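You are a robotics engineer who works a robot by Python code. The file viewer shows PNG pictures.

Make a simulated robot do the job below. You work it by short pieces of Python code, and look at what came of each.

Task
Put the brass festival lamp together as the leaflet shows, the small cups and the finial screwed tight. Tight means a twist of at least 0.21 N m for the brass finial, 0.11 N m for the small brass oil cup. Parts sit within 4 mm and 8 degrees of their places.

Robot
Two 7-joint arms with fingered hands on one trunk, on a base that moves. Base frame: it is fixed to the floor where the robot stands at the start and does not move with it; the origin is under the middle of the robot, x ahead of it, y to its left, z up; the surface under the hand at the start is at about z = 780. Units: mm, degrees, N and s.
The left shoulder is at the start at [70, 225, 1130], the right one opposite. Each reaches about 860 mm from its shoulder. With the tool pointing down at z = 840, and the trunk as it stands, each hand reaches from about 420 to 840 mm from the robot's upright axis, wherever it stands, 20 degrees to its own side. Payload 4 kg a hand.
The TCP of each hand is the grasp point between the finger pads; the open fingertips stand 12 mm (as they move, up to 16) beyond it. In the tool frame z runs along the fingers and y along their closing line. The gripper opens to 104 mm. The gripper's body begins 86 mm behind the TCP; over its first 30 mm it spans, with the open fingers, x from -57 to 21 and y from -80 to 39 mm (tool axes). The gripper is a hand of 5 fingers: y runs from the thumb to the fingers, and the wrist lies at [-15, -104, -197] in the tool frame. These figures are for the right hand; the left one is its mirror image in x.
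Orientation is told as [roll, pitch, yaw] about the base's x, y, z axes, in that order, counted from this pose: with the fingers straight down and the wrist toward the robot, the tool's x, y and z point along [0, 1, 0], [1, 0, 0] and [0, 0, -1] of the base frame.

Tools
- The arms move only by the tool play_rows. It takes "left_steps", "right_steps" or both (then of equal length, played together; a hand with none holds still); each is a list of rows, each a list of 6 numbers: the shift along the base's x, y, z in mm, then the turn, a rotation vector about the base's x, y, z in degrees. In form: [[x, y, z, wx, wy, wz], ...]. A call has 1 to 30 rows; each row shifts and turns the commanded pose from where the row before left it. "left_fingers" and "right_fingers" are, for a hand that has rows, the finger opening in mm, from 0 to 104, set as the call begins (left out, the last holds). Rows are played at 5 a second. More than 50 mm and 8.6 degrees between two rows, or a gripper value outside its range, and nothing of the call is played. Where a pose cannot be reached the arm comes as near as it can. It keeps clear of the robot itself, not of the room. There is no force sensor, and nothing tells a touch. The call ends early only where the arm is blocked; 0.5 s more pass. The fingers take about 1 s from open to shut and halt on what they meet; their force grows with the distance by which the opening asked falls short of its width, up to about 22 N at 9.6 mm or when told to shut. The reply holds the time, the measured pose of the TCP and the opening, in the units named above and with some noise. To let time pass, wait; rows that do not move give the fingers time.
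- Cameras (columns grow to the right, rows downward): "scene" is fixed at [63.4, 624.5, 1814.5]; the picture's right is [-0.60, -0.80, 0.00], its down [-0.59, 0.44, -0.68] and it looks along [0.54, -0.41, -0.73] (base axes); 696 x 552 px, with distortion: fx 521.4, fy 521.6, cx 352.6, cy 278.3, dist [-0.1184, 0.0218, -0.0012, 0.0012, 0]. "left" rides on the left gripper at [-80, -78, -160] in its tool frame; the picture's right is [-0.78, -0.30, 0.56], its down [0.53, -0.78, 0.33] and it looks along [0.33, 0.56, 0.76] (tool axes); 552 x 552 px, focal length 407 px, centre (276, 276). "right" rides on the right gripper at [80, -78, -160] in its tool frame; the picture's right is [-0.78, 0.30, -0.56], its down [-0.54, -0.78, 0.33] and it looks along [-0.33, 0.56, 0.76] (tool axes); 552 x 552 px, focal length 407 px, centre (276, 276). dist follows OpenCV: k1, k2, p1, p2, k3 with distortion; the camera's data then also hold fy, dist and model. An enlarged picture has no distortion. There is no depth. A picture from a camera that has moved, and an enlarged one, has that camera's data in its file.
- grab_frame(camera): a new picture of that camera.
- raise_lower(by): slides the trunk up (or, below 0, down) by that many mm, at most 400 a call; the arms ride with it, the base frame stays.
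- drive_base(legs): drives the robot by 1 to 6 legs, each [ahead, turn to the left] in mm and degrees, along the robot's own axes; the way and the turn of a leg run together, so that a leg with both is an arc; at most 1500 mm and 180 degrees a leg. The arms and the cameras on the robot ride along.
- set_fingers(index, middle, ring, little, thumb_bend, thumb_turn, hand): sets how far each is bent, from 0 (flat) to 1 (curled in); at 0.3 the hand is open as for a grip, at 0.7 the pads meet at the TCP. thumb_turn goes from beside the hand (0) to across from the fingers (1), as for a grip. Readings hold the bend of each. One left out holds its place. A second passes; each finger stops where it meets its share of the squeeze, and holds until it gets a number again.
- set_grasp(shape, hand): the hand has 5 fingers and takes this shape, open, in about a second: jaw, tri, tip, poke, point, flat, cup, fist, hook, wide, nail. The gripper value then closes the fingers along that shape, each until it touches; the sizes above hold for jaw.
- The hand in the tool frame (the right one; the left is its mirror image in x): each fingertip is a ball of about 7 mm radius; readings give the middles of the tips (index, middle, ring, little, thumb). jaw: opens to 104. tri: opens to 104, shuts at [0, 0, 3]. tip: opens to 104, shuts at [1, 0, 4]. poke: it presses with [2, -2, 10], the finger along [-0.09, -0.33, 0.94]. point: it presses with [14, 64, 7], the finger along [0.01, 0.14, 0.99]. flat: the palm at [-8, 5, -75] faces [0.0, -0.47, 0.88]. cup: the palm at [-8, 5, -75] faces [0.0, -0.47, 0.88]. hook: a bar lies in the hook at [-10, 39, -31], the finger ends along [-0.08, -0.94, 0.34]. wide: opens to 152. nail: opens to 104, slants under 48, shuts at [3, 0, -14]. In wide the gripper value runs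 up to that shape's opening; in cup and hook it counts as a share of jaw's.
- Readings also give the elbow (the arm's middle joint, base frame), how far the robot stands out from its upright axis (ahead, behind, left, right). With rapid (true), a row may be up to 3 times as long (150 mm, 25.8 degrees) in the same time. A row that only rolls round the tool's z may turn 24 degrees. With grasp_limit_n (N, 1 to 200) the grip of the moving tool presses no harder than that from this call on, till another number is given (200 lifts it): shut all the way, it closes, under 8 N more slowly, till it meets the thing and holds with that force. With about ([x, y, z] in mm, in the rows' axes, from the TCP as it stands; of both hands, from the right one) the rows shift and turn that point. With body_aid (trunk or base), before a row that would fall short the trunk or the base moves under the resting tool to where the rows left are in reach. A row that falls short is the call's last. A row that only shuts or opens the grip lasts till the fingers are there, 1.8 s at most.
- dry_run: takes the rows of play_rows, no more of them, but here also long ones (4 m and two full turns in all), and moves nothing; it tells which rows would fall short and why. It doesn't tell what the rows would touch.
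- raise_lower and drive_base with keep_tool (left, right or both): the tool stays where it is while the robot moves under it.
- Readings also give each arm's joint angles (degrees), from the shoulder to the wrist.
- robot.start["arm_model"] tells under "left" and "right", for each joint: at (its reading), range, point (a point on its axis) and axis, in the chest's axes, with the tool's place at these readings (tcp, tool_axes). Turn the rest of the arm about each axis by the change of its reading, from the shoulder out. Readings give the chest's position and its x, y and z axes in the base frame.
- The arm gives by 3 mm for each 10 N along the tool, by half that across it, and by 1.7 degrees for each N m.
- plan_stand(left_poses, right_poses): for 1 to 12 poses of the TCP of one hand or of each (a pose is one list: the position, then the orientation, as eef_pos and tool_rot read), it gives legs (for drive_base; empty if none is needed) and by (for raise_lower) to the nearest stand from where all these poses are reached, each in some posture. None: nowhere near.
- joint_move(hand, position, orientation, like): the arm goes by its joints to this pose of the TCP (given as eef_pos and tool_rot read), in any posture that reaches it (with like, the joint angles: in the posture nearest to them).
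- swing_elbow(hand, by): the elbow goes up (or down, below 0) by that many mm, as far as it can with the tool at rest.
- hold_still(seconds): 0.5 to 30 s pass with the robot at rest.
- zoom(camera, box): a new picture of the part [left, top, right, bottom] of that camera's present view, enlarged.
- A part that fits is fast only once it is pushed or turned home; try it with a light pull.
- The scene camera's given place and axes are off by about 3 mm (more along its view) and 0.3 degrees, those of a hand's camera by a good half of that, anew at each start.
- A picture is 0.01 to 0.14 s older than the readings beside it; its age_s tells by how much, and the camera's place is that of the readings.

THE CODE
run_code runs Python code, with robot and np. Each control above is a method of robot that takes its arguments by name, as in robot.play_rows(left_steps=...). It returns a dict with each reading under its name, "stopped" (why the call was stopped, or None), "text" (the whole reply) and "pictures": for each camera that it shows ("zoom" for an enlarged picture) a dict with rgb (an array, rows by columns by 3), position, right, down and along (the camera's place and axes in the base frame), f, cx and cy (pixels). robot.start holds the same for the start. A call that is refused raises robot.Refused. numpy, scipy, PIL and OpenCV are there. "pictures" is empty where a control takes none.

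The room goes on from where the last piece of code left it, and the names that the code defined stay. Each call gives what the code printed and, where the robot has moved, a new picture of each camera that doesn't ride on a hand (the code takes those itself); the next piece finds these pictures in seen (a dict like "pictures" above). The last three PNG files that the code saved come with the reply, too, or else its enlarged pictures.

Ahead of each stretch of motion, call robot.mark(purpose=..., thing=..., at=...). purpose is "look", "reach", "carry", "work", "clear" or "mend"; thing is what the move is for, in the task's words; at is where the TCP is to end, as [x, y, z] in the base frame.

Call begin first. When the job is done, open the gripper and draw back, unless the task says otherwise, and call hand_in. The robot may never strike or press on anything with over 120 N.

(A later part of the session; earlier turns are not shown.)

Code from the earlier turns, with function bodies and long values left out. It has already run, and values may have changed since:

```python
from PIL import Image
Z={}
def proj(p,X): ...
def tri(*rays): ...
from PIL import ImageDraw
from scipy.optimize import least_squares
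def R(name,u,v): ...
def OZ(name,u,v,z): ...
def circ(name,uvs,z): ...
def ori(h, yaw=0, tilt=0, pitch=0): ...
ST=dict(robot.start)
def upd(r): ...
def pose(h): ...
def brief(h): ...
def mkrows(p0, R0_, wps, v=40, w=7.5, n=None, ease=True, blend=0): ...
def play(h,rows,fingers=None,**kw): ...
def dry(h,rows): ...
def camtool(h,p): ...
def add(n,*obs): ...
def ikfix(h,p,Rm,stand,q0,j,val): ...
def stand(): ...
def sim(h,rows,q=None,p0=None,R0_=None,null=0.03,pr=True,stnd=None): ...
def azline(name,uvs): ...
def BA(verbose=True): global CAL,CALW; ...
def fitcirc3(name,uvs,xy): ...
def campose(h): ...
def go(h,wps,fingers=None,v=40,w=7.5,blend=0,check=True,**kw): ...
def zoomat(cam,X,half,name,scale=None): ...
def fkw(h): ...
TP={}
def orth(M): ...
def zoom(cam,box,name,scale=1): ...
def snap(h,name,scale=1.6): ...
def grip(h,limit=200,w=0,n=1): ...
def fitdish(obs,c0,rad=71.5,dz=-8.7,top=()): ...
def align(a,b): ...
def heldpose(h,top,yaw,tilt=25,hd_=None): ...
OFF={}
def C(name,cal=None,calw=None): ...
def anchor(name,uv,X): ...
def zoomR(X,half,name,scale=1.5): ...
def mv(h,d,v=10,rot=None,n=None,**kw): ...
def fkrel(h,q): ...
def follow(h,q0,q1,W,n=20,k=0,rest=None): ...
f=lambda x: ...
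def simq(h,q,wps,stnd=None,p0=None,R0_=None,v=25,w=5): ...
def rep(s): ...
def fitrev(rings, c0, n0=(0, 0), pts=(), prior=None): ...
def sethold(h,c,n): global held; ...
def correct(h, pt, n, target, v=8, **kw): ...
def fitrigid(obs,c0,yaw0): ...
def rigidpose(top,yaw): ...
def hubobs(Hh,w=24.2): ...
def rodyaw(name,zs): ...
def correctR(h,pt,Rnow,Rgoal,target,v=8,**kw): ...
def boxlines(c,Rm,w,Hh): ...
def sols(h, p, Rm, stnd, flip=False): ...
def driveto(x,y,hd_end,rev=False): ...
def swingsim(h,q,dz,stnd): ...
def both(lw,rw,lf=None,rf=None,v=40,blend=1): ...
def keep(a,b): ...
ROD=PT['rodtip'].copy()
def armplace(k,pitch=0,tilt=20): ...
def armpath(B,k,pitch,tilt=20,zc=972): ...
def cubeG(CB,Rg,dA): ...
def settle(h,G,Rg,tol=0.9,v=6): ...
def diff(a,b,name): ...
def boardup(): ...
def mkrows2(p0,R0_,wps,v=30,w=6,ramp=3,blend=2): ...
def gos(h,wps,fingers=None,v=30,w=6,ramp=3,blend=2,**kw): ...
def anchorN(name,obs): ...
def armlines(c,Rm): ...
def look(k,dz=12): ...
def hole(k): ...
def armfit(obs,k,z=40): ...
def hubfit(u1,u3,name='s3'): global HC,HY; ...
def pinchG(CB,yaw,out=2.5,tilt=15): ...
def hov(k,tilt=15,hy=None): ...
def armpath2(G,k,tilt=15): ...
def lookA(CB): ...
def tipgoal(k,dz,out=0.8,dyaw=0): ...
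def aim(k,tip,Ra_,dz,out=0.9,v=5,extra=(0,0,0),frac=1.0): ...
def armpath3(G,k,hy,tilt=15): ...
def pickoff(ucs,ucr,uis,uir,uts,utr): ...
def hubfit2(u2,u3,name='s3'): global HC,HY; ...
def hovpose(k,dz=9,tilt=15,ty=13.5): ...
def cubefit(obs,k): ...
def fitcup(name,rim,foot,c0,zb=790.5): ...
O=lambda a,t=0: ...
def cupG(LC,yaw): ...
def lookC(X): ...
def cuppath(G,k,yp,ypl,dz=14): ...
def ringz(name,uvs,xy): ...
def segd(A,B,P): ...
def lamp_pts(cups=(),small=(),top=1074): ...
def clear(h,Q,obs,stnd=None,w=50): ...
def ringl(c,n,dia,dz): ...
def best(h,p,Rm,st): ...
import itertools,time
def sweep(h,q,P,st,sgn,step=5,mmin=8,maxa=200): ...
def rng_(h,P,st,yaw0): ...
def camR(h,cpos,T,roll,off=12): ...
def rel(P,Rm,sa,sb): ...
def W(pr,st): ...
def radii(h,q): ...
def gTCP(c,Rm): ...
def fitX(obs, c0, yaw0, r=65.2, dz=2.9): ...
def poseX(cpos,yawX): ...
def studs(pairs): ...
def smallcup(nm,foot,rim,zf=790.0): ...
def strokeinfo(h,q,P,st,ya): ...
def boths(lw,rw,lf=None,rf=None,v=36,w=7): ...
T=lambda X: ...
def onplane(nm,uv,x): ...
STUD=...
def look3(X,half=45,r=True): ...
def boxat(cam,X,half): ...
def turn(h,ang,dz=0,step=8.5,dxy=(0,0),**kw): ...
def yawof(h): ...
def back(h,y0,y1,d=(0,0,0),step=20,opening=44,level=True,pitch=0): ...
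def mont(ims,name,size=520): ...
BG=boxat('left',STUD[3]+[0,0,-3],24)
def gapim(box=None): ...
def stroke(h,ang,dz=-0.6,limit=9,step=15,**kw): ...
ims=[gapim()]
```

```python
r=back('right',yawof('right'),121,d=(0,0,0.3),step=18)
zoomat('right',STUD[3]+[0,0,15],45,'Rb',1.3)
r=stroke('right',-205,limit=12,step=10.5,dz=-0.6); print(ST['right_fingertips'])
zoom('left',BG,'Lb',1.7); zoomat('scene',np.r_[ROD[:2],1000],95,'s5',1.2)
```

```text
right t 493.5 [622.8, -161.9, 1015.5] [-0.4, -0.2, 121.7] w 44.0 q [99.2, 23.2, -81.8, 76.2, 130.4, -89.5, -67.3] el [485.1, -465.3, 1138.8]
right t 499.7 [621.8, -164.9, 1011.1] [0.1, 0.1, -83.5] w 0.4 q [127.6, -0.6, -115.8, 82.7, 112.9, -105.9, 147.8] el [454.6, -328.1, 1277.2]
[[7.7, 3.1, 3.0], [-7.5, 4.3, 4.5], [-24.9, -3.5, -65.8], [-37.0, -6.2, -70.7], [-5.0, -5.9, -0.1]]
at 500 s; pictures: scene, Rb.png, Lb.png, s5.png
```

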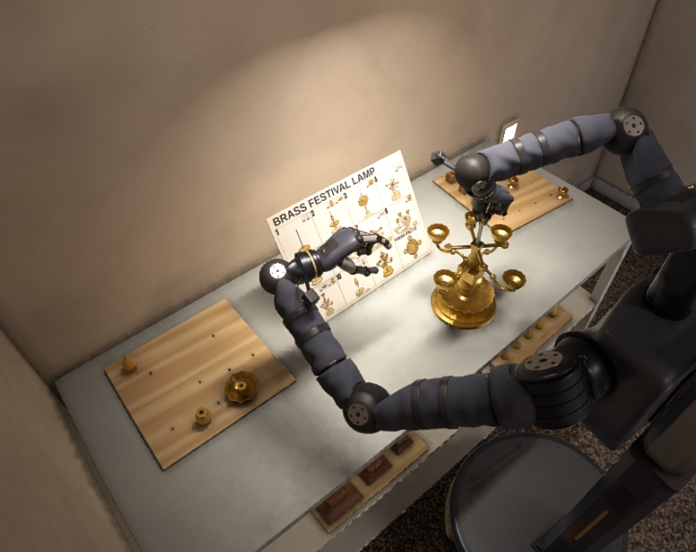

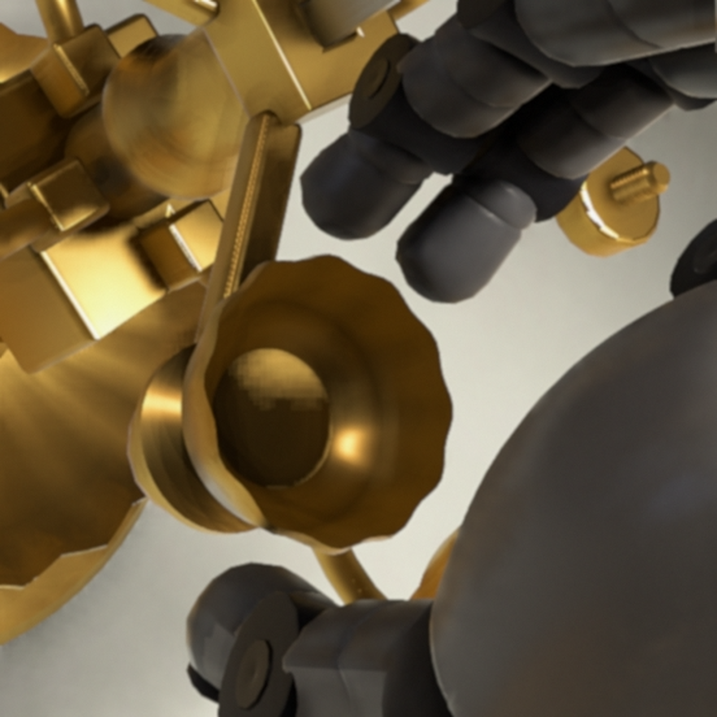

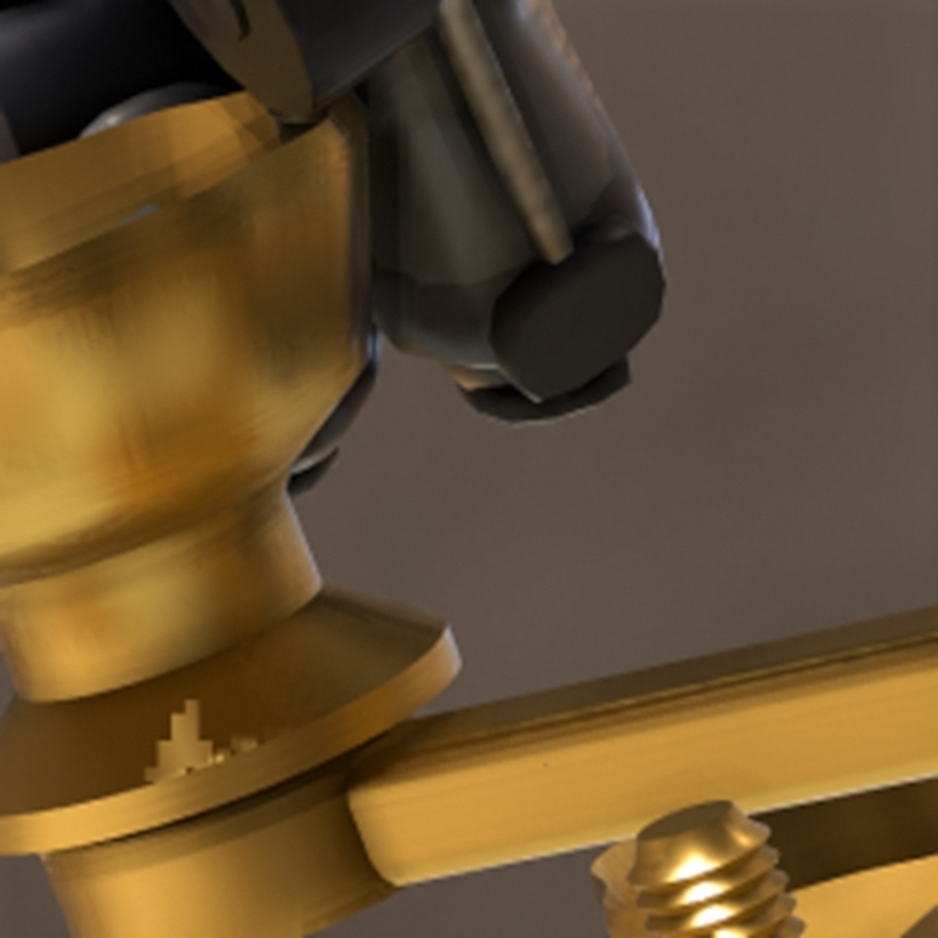

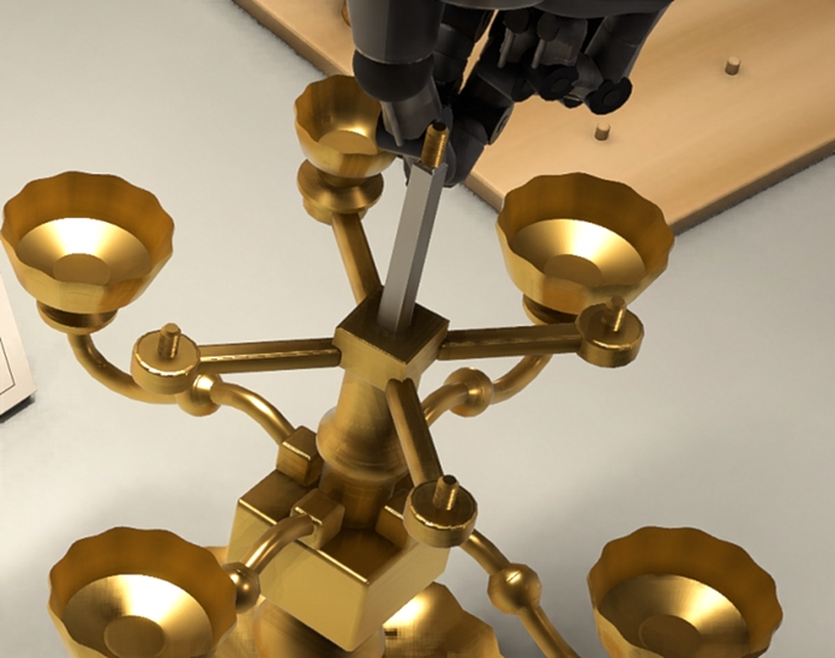

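```python
for n_ in('s5','Lb','Rb'): OFF.pop(n_,None)
zoomat('scene',np.array([575,-115,930.]),170,'s5',1.5); zoomat('left',np.r_[ROD[:2],1005],100,'Lb',1.8); zoomat('right',STUD[3]+[5,5,15],55,'Rb',1.5)
```

```text
at 500 s; pictures: s5.png, Lb.png, Rb.png
```

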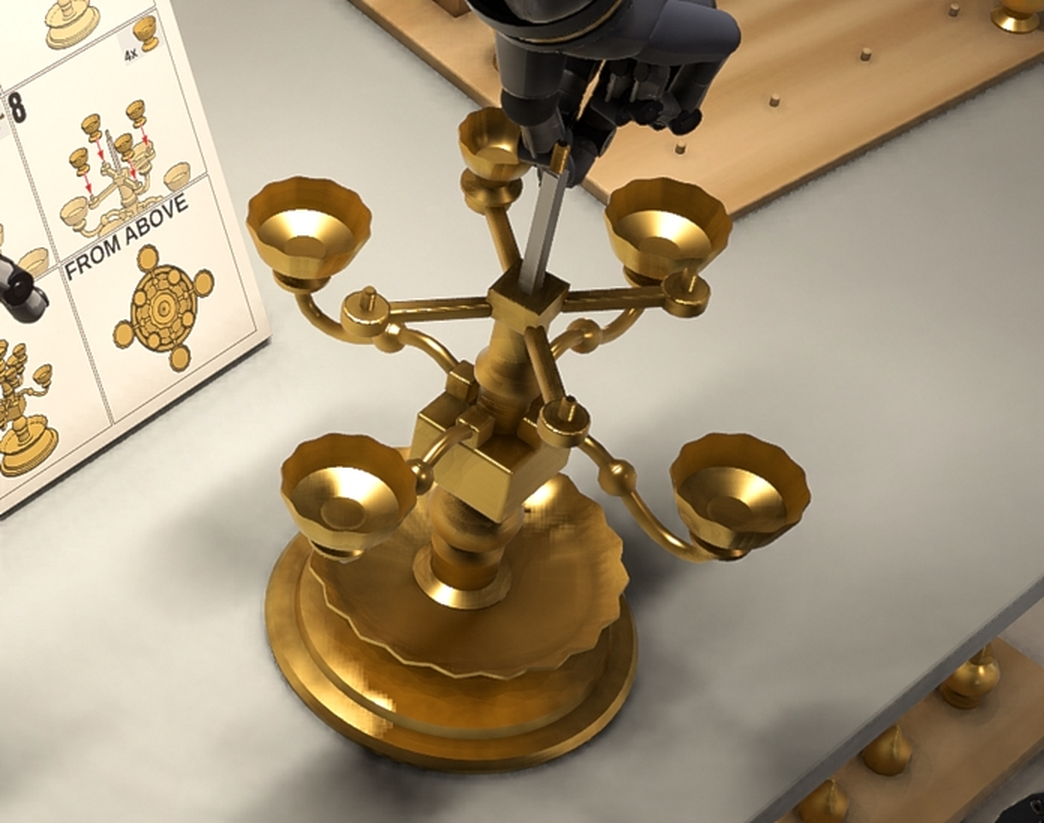

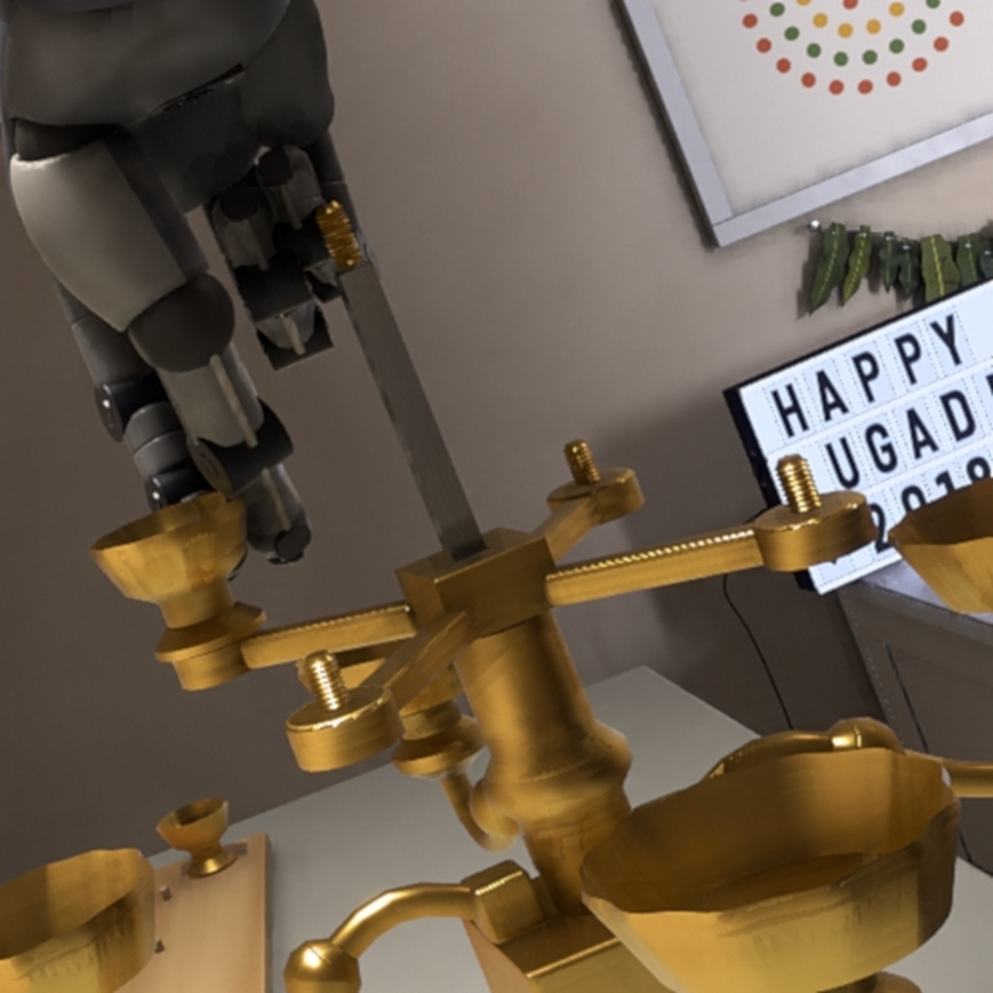

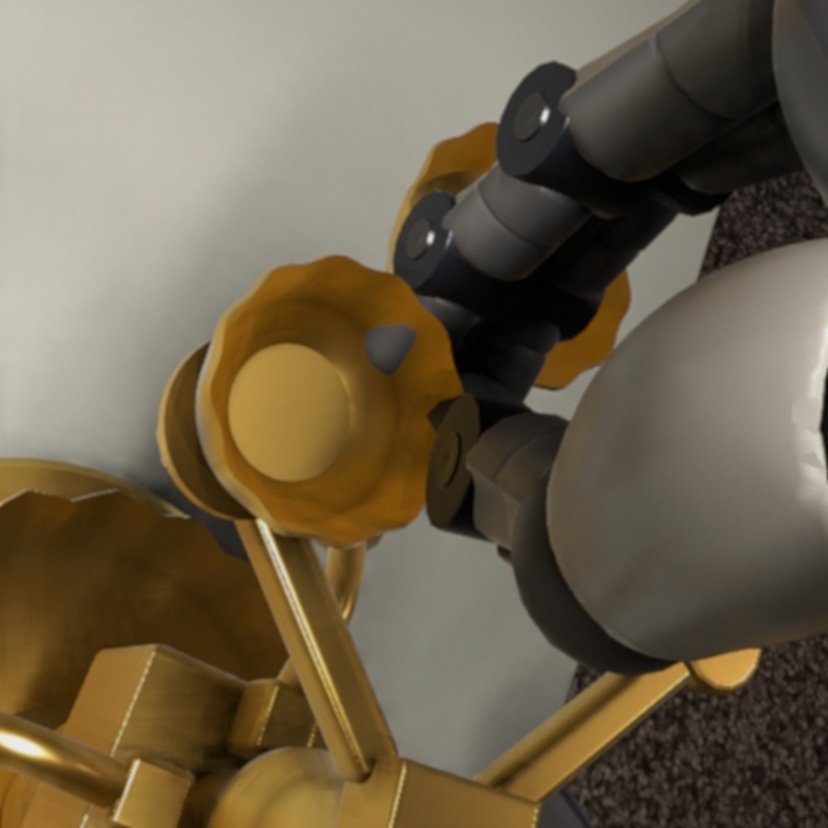

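```python
OFF['s5']=np.array([-0.2,-0.7,0.5]); OFF['Lb']=np.array([0.1,-0.5,5.3])
tip,e=tri(R('s5',563,148),R('Lb',331,206)); print('tip',tip,e)
hc,e=tri(R('s5',532,290),R('Lb',468,555)); print('crosshub',hc,e)
for k,a,b in ((0,(370,291),(319,656)),(1,(569,402),(791,461)),(2,(692,272),(576,444))):
    X_,e=tri(R('s5',*a),R('Lb',*b)); print(k,X_,e,np.degrees(np.arctan2(*(X_-hc)[1::-1])).round(1))
print('base',circ('s5',[(265,605),(290,690),(380,755),(490,774),(590,738),(637,650)],782))
print('cups',[OZ('s5',*uv,947.6).round(1) for uv in ((660,253),(302,251),(343,513),(727,513))])
print(ST['right_eef_pos'],ST['right_fingertips'])
```

```text
tip [ 581.7  -113.56 1073.59] [0.68, 0.68]
crosshub [ 581.8  -115.07  997.86] [1.29, 1.29]
0 [ 617.49  -58.32 1002.15] [0.77, 0.77] 57.8
1 [ 526.88  -78.32 1000.04] [0.87, 0.87] 146.2
2 [ 546.33 -169.71 1002.39] [0.49, 0.49] -123.0
base (array([ 582.77, -115.01,  782.  ]), np.float64(169.5), array([-0.5,  0.7, -0.1,  0.1, -0.6,  0.4]))
cups [array([ 594.9, -220.8,  947.6]), array([689.9, -97.5, 947.6]), array([567. ,  -5. , 947.6]), array([ 474.5, -127.4,  947.6])]
[621.8, -164.9, 1011.1] [[7.7, 3.1, 3.0], [-7.5, 4.3, 4.5], [-24.9, -3.5, -65.8], [-37.0, -6.2, -70.7], [-5.0, -5.9, -0.1]]
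at 500 s; pictures: none, as the robot has not moved
```

```python
cc=circ('Rb',[(229,412),(290,344),(350,410),(290,481)],1005); print(cc)
P,Rm=pose('right'); T_=np.r_[cc[0][:2]+[1,0],1037]
robot.mark(purpose='mend',thing='small brass oil cup',at=[float(x) for x in T_])
play('right',[[-2,-1,1,0,0,0],[-3,-1.5,5,0,0,0],[-1,0,10,0,0,0],[0,0,10,0,0,0]]); brief('right')
P,Rm=pose('right')
rows=mkrows2(P,Rm,[(T_,O(45))],20,15,2,1); print(len(rows),robot.dry_run(right_steps=rows)['text'][:60])
play('right',rows,fingers=48,rapid=True); brief('right')
for n_ in('s5','Lb','Rb'): OFF.pop(n_,None)
zoomat('scene',np.array([582,-115,1005.]),95,'s5',1.5); zoomat('left',np.r_[T_[:2],998],24,'Lb',1.7); zoomat('right',np.r_[T_[:2],1012],45,'Rb',1.5)
```

```text
(array([ 637.22, -148.61, 1005.  ]), np.float64(18.2), array([-0.1,  0.1, -0.1,  0.1]))
right t 501.0 [617.9, -166.9, 1041.4] [0.0, 0.0, -83.3] w 0.0 q [130.7, -0.1, -114.8, 81.9, 114.8, -108.1, 145.8] el [443.6, -330.3, 1293.4]
11 every row is in reach
right fingertips at the last pose, as 
right t 503.6 [637.7, -146.5, 1037.0] [-0.1, 0.4, 44.7] w 47.7 q [116.8, 31.8, -97.1, 103.0, 98.6, -58.2, 25.8] el [434.9, -505.2, 1215.4]
at 504 s; pictures: scene, s5.png, Lb.png, Rb.png
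```

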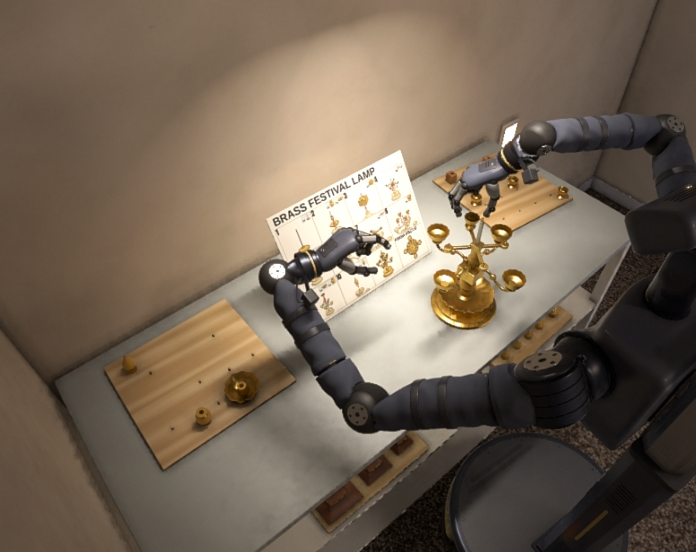

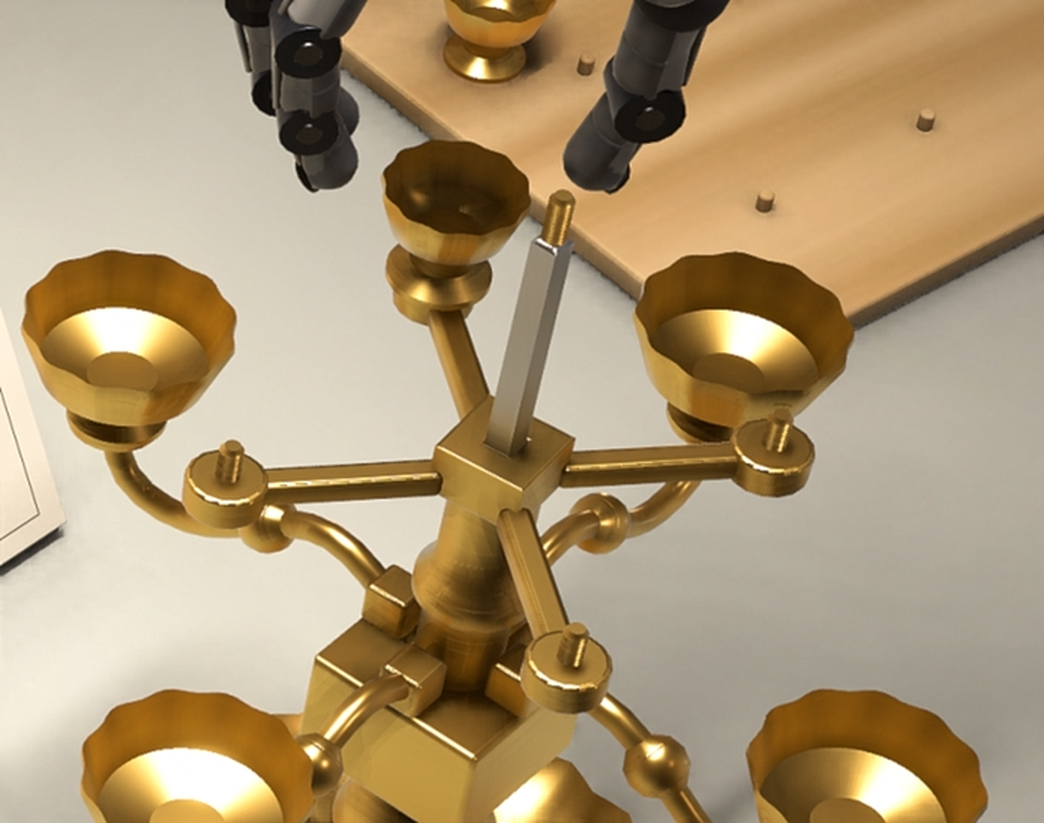

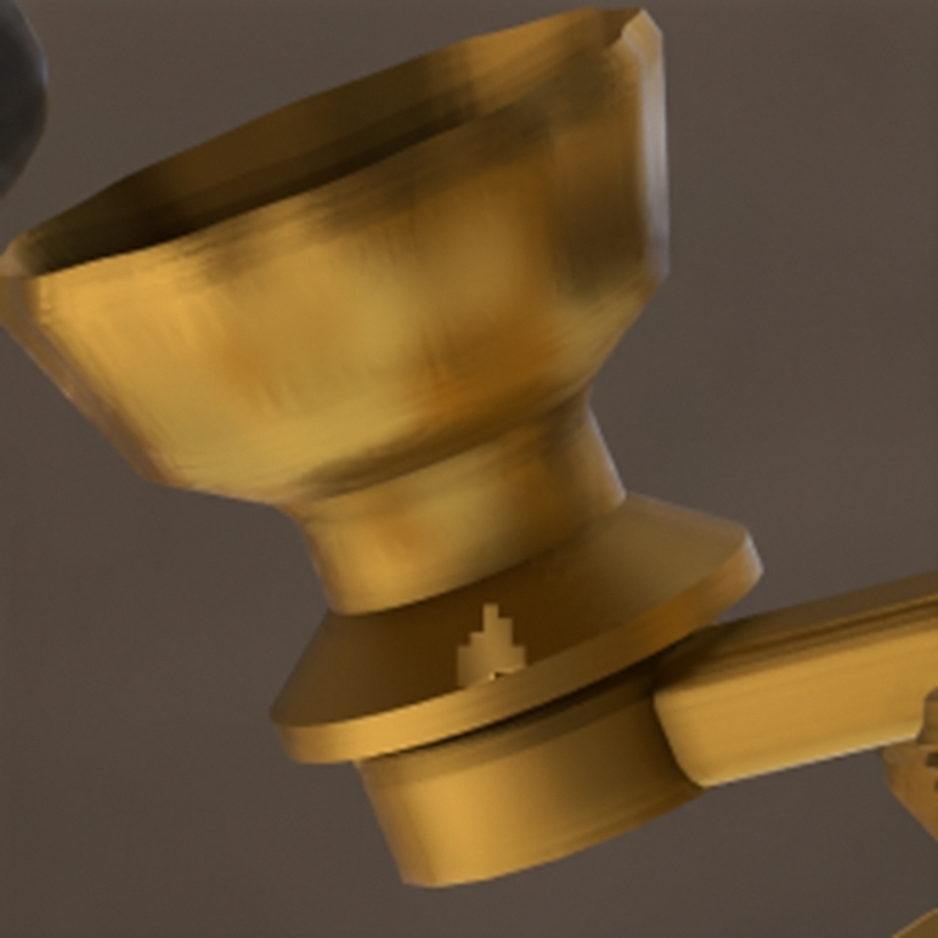

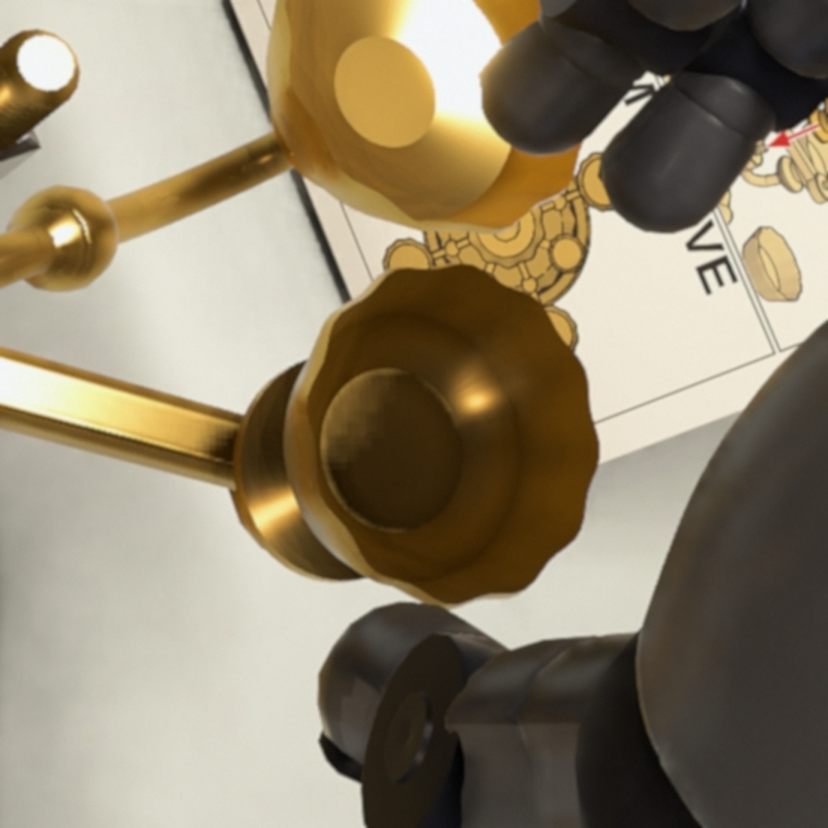

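```python
zoomat('left',np.array([546.3,-169.7,994]),18,'La',1.5); zoomat('left',np.array([617.5,-58.3,994]),18,'Lc',1.5)
OFF['s5']=np.array([-0.2,-0.7,0.5])
print('tip',OZ('s5',562,197,1074))
for k,uv in ((0,(232,447)),(1,(575,629)),(2,(784,414))): print(k,OZ('s5',*uv,1001.7))
zoomat('scene',np.array([582,-114,1055.]),25,'s6',1.2)
```

```text
tip [ 581.96 -113.54 1074.  ]
0 [ 616.95  -57.77 1001.7 ]
1 [ 526.53  -78.04 1001.7 ]
2 [ 546.27 -169.85 1001.7 ]
at 504 s; pictures: La.png, Lc.png, s6.png
```

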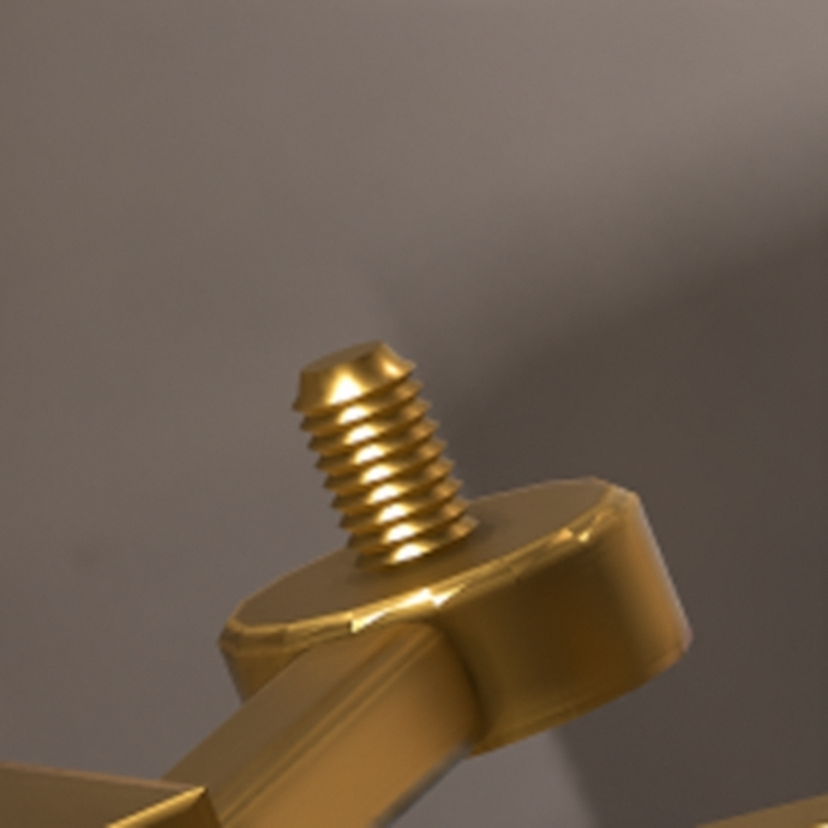

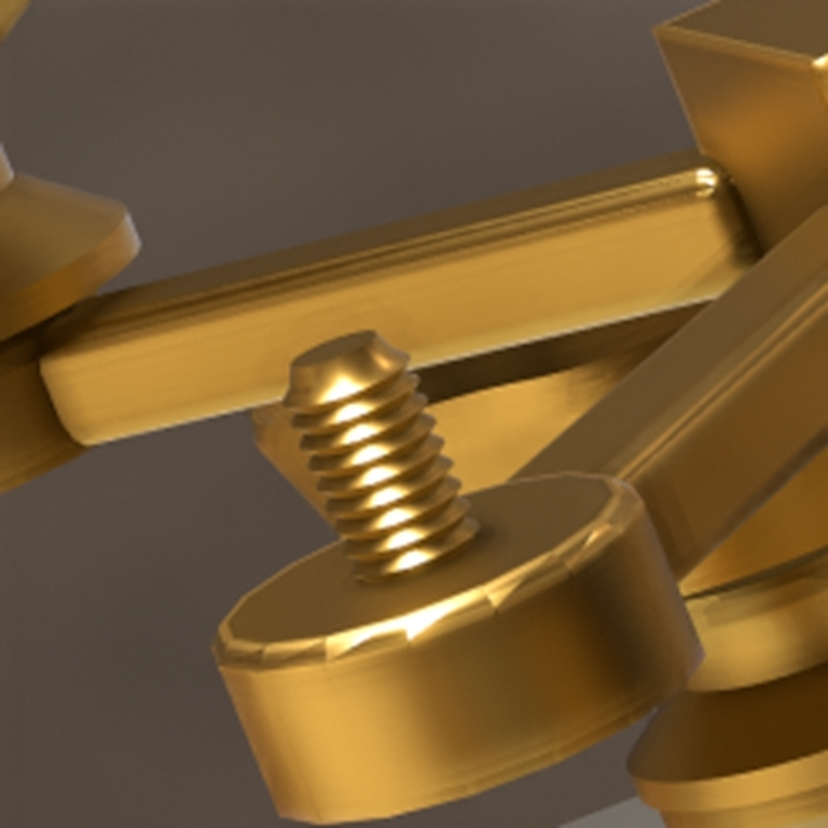

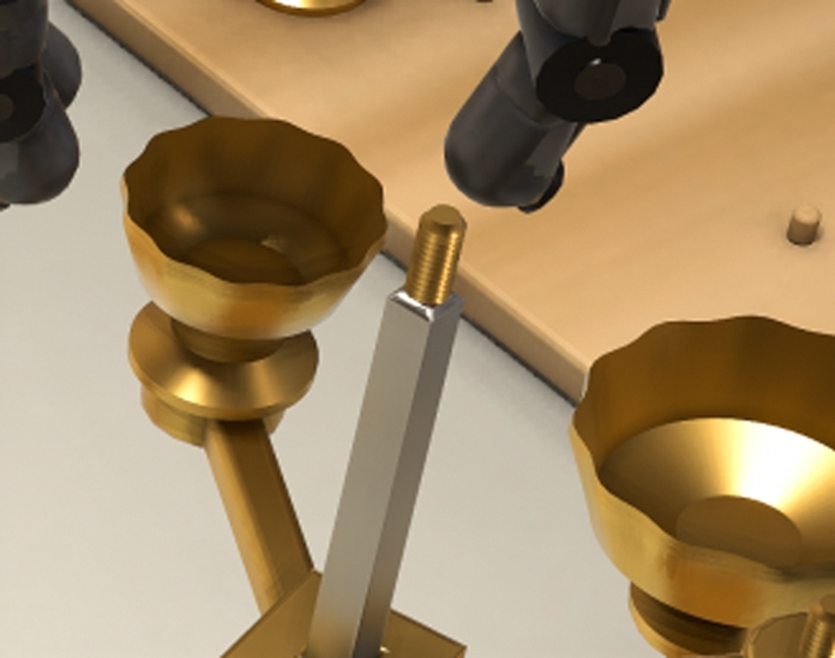

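```python
import cv2
def upright(a,ang=-21.5,size=1100):
    im=Image.fromarray(a).resize((size,size),Image.LANCZOS).rotate(ang,Image.BICUBIC); return np.array(im)
def discprof(a):
    u=upright(a).astype(float); yel=(u[...,0]-u[...,2])/(u.sum(2)+30); m=(yel>0.17).astype(np.uint8)
    return u.astype(np.uint8),m
tiles=[]
for a in ims+[Z['Lb']['rgb']]:
    u,m=discprof(a); tiles.append(u[520:1060,180:900])
W_=Image.new('RGB',(720*2,540*3))
for i,t in enumerate(tiles):
    im=Image.fromarray(t); d=ImageDraw.Draw(im)
    for y in range(0,540,50): d.line([0,y,12,y],fill=(0,255,255)); d.text((14,y),str(y),fill=(0,255,255))
    W_.paste(im,(720*(i%2),540*(i//2)))
W_.save('gap.png'); print(BG,Z['Lb']['f'],ims[0].shape)
```

```text
[325, 275, 367, 317] 5220.9 (552, 552, 3)
at 504 s; pictures: gap.png
```

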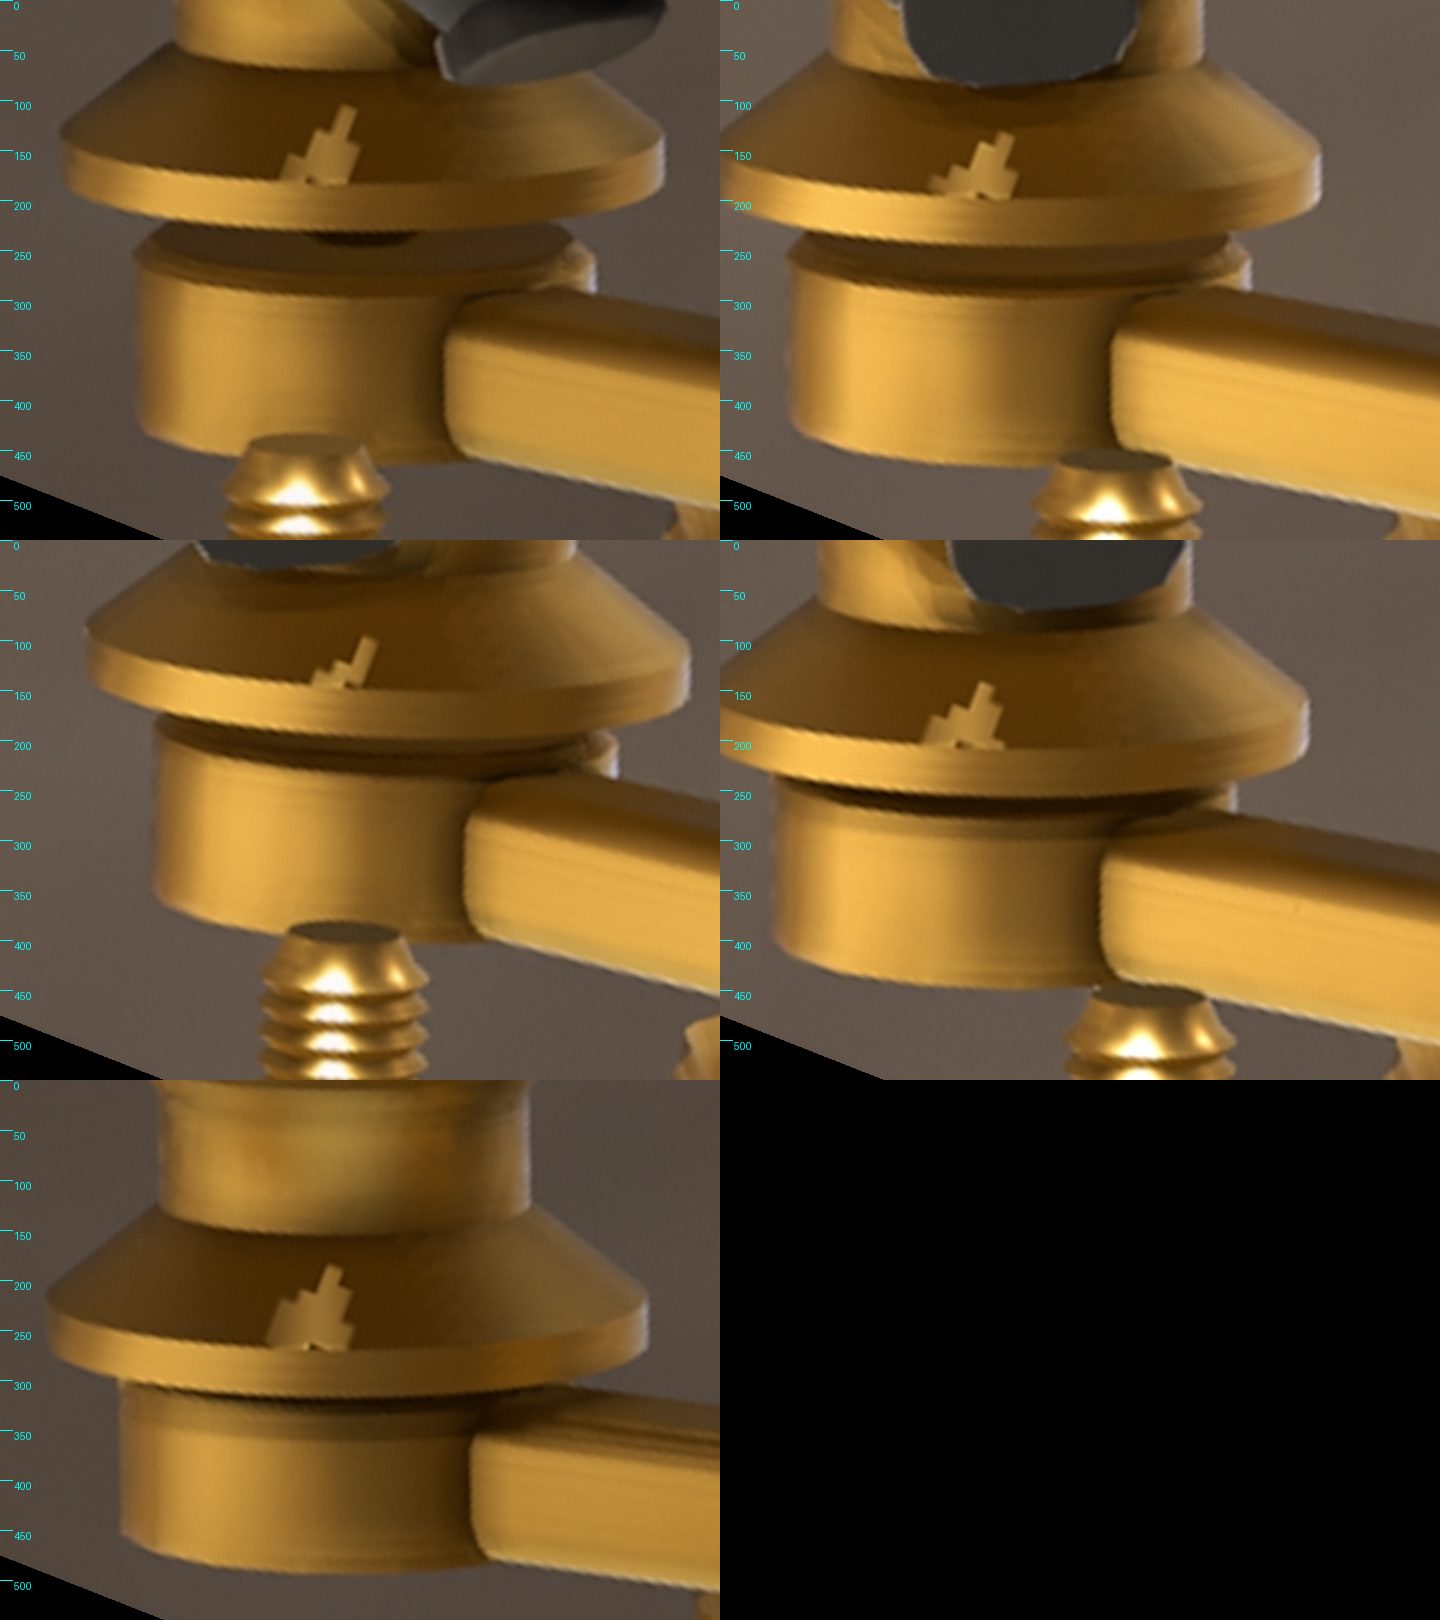

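```python
ROD=np.array([581.8,-113.7,1074.0]); RY=6.8
def fitup(rings,c0,zprior=None):
    # upright body of revolution; returns top centre
    def f(x):
        out=[]
        for name,uvs,dia,dz in rings:
            for uv in uvs:
                X_=OZ(name,*uv,x[2]+dz); out.append(np.hypot(*(X_[:2]-x[:2]))-dia/2)
        if zprior: out.append((x[2]-zprior[0])*zprior[1])
        return np.array(out)
    s=least_squares(f,np.array(c0,float)); print('top',s.x.round(2),'rms',np.sqrt((s.fun**2).mean()).round(2)); return s.x
c=fitup([('Rb',[(321,450),(340,390),(390,369),(440,392),(462,450),(442,510),(395,531),(343,508)],18.2,-13.3),('Rb',[(303,362),(255,398),(233,460),(243,520),(285,565),(335,581)],25.8,-27.3),
 ('Rb',[(330,322),(385,272),(460,264),(530,295),(578,360),(599,450),(578,535),(525,590),(445,605),(370,578)],37.6,0)],[638,-147,1019])
P,Rm=pose('right'); print(Rm.T@(c-P))
G=c+[0.2,0,-2.8]; d=G-P
robot.mark(purpose='mend',thing='small brass oil cup',at=[float(x) for x in G])
play('right',[list(d*f)+[0,0,0] for f in (0.2,0.35,0.3,0.15)]); brief('right')
BR=boxat('right',pose('right')[0]+[0,0,-6],36); print(BR); zoom('right',BR,'Rb',1.6)
```

```text
top [ 639.04 -150.37 1016.37] rms 0.28
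[-3.66 -1.63 20.65]
right t 504.8 [638.8, -149.6, 1012.5] [-0.2, 0.4, 44.5] w 47.7 q [114.8, 32.6, -98.5, 105.0, 95.3, -56.2, 27.3] el [436.0, -513.8, 1205.4]
[186, 278, 336, 427]
at 505 s; pictures: scene, Rb.png
```

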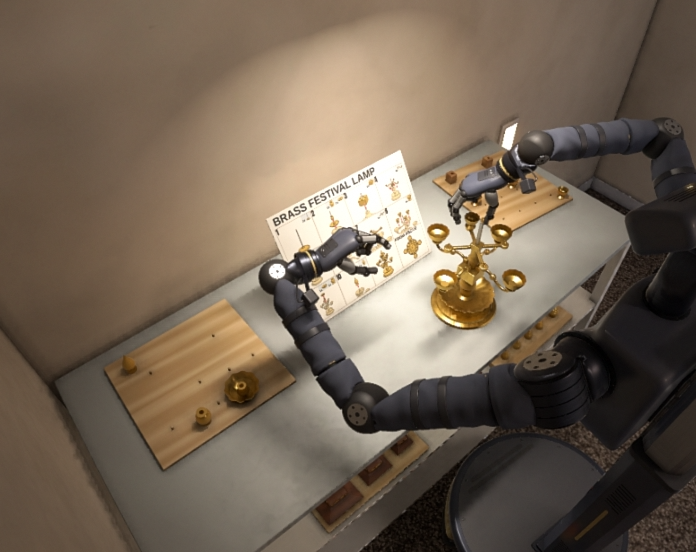

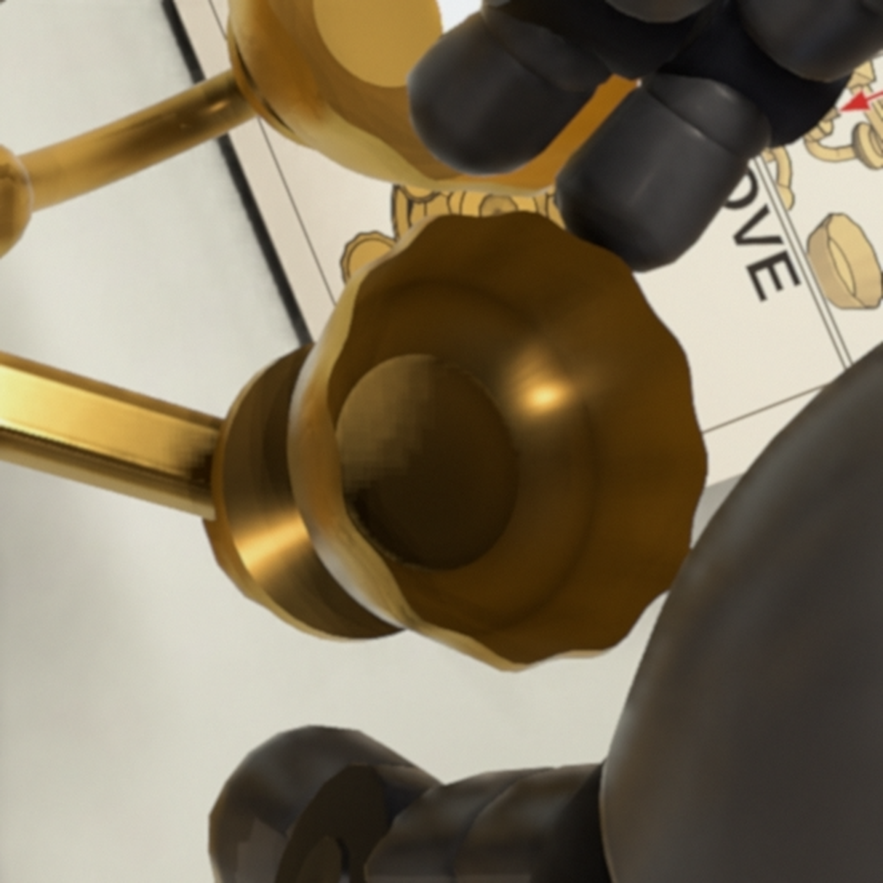

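```python
from scipy.ndimage import gaussian_filter, map_coordinates
from scipy.optimize import minimize
def toolcam(name):
    OFF.pop(name,None); c=dict(C(name)); P,Rm=TP[name]
    c['position']=Rm.T@(c['position']-P)
    for k in('right','down','along'): c[k]=Rm.T@c[k]
    return c
def cupcurves(x):
    cx,cy,cz,ph=x[:4]; out=[]
    th=np.radians(np.r_[np.arange(-205,-112,1.5),np.arange(-75,-40,1.5),np.arange(35,60,1.5)]); th=np.radians(np.arange(0,360,1.5))
    r=18.65+0.5*np.cos(12*(th-np.radians(ph))); rim=np.c_[cx+r*np.cos(th),cy+r*np.sin(th),np.full(len(th),cz)]
    a=np.degrees(th); keep_=((a>=128)&(a<=200))|((a>=30)&(a<=55))|((a>=215)&(a<=250))
    out.append((rim,keep_,1.0))
    out.append((np.c_[cx+9.1*np.cos(th),cy+9.1*np.sin(th),np.full(len(th),cz+13.3)],(a>=40)&(a<=250),0.7))
    out.append((np.c_[cx+12.9*np.cos(th),cy+12.9*np.sin(th),np.full(len(th),cz+27.8)],(a>=265)|(a<=15),0.8))
    return out
def cupfit(name,x0=(0,0,-3.5),rng=4,draw=None):
    c=toolcam(name); im=c['rgb'].astype(float); L=np.log(im+12); res=None
    def mk(sig):
        gx=np.stack([gaussian_filter(L[...,i],sig,order=(0,1)) for i in range(3)]); gy=np.stack([gaussian_filter(L[...,i],sig,order=(1,0)) for i in range(3)])
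        def cost(x):
            t=0
            for pts,k,wt in cupcurves(x):
                uv=proj(c,pts); tg=np.roll(uv,-1,0)-np.roll(uv,1,0); nn=np.c_[tg[:,1],-tg[:,0]]/np.linalg.norm(tg,axis=1)[:,None]; uv=uv[k]; nn=nn[k]
                g=np.sqrt(sum((map_coordinates(gx[i],[uv[:,1]-.5,uv[:,0]-.5],order=1)*nn[:,0]+map_coordinates(gy[i],[uv[:,1]-.5,uv[:,0]-.5],order=1)*nn[:,1])**2 for i in range(3)))
                t+=wt*np.log1p(g*sig*12).mean()
            return -t
        return cost
    c1=mk(4.0); c2=mk(1.6)
    g=sorted((c1([x0[0]+a,x0[1]+b,x0[2]+z,0]),a,b,z) for a in np.arange(-rng,rng+.1,1) for b in np.arange(-rng,rng+.1,1) for z in (-2,0,2))[:3]
    for _,a,b,z in g:
        for ph in (0,10,20):
            x=np.array([x0[0]+a,x0[1]+b,x0[2]+z,ph],float)
            for cf,st_ in ((c1,.7),(c2,.25)):
                s=minimize(cf,x,method='Nelder-Mead',options=dict(initial_simplex=np.r_[[x],x+np.diag([st_,st_,st_*1.5,st_*6])],xatol=.03,fatol=1e-4,maxfev=160)); x=s.x
            if res is None or s.fun<res[0]: res=(s.fun,x)
    x=res[1]; x[3]%=30
    if draw:
        I=Image.fromarray(c['rgb']).resize((828,828),Image.LANCZOS); d=ImageDraw.Draw(I)
        for pts,k,wt in cupcurves(x):
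            for (u,v),kk in zip(proj(c,pts)*1.5,k): d.ellipse([u-1,v-1,u+1,v+1],fill=(0,255,0) if kk else (255,0,255))
        I.save(draw+'.png')
    return x,round(-res[0],2)
t0=time.time(); print(cupfit('Rb',draw='Rbo'),time.time()-t0)
```

```text
(array([-3.43,  2.18, -0.54,  9.97]), np.float64(3.57)) 2.529085874557495
at 505 s; pictures: Rbo.png
```

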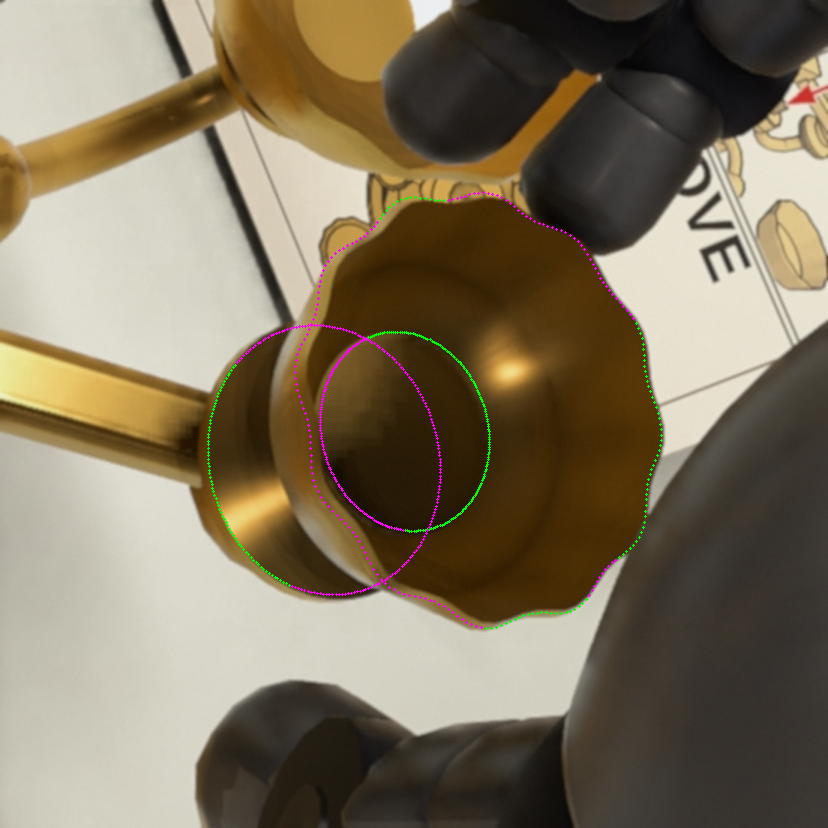

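```python
P,Rm=pose('right')
c=fitup([('Rb',[(350,283),(420,219),(530,211),(620,258),(685,350),(707,465),(675,575),(610,652),(515,670)],38.0,0),('Rb',[(425,354),(490,388),(520,465),(495,540),(440,570)],18.2,-13.3),('Rb',[(305,348),(245,390),(215,465),(222,560),(280,620),(360,639)],25.8,-27.3)],[638,-149,1016]); print(Rm.T@(c-P))
zoomat('left',np.array([637,-149,1015.]),45,'Lb',1.6); zoomat('scene',np.array([637,-149,1015.]),45,'s5',1.3)
print(ST['right_fingertips'])
```

```text
top [ 639.73 -150.53 1016.68] rms 0.39
[-1.32 -0.02 -4.18]
[[7.6, 30.4, 4.1], [-7.9, 31.5, 3.8], [-25.7, -7.0, -55.0], [-36.9, -7.8, -62.4], [-0.3, -32.8, 3.0]]
at 505 s; pictures: Lb.png, s5.png
```

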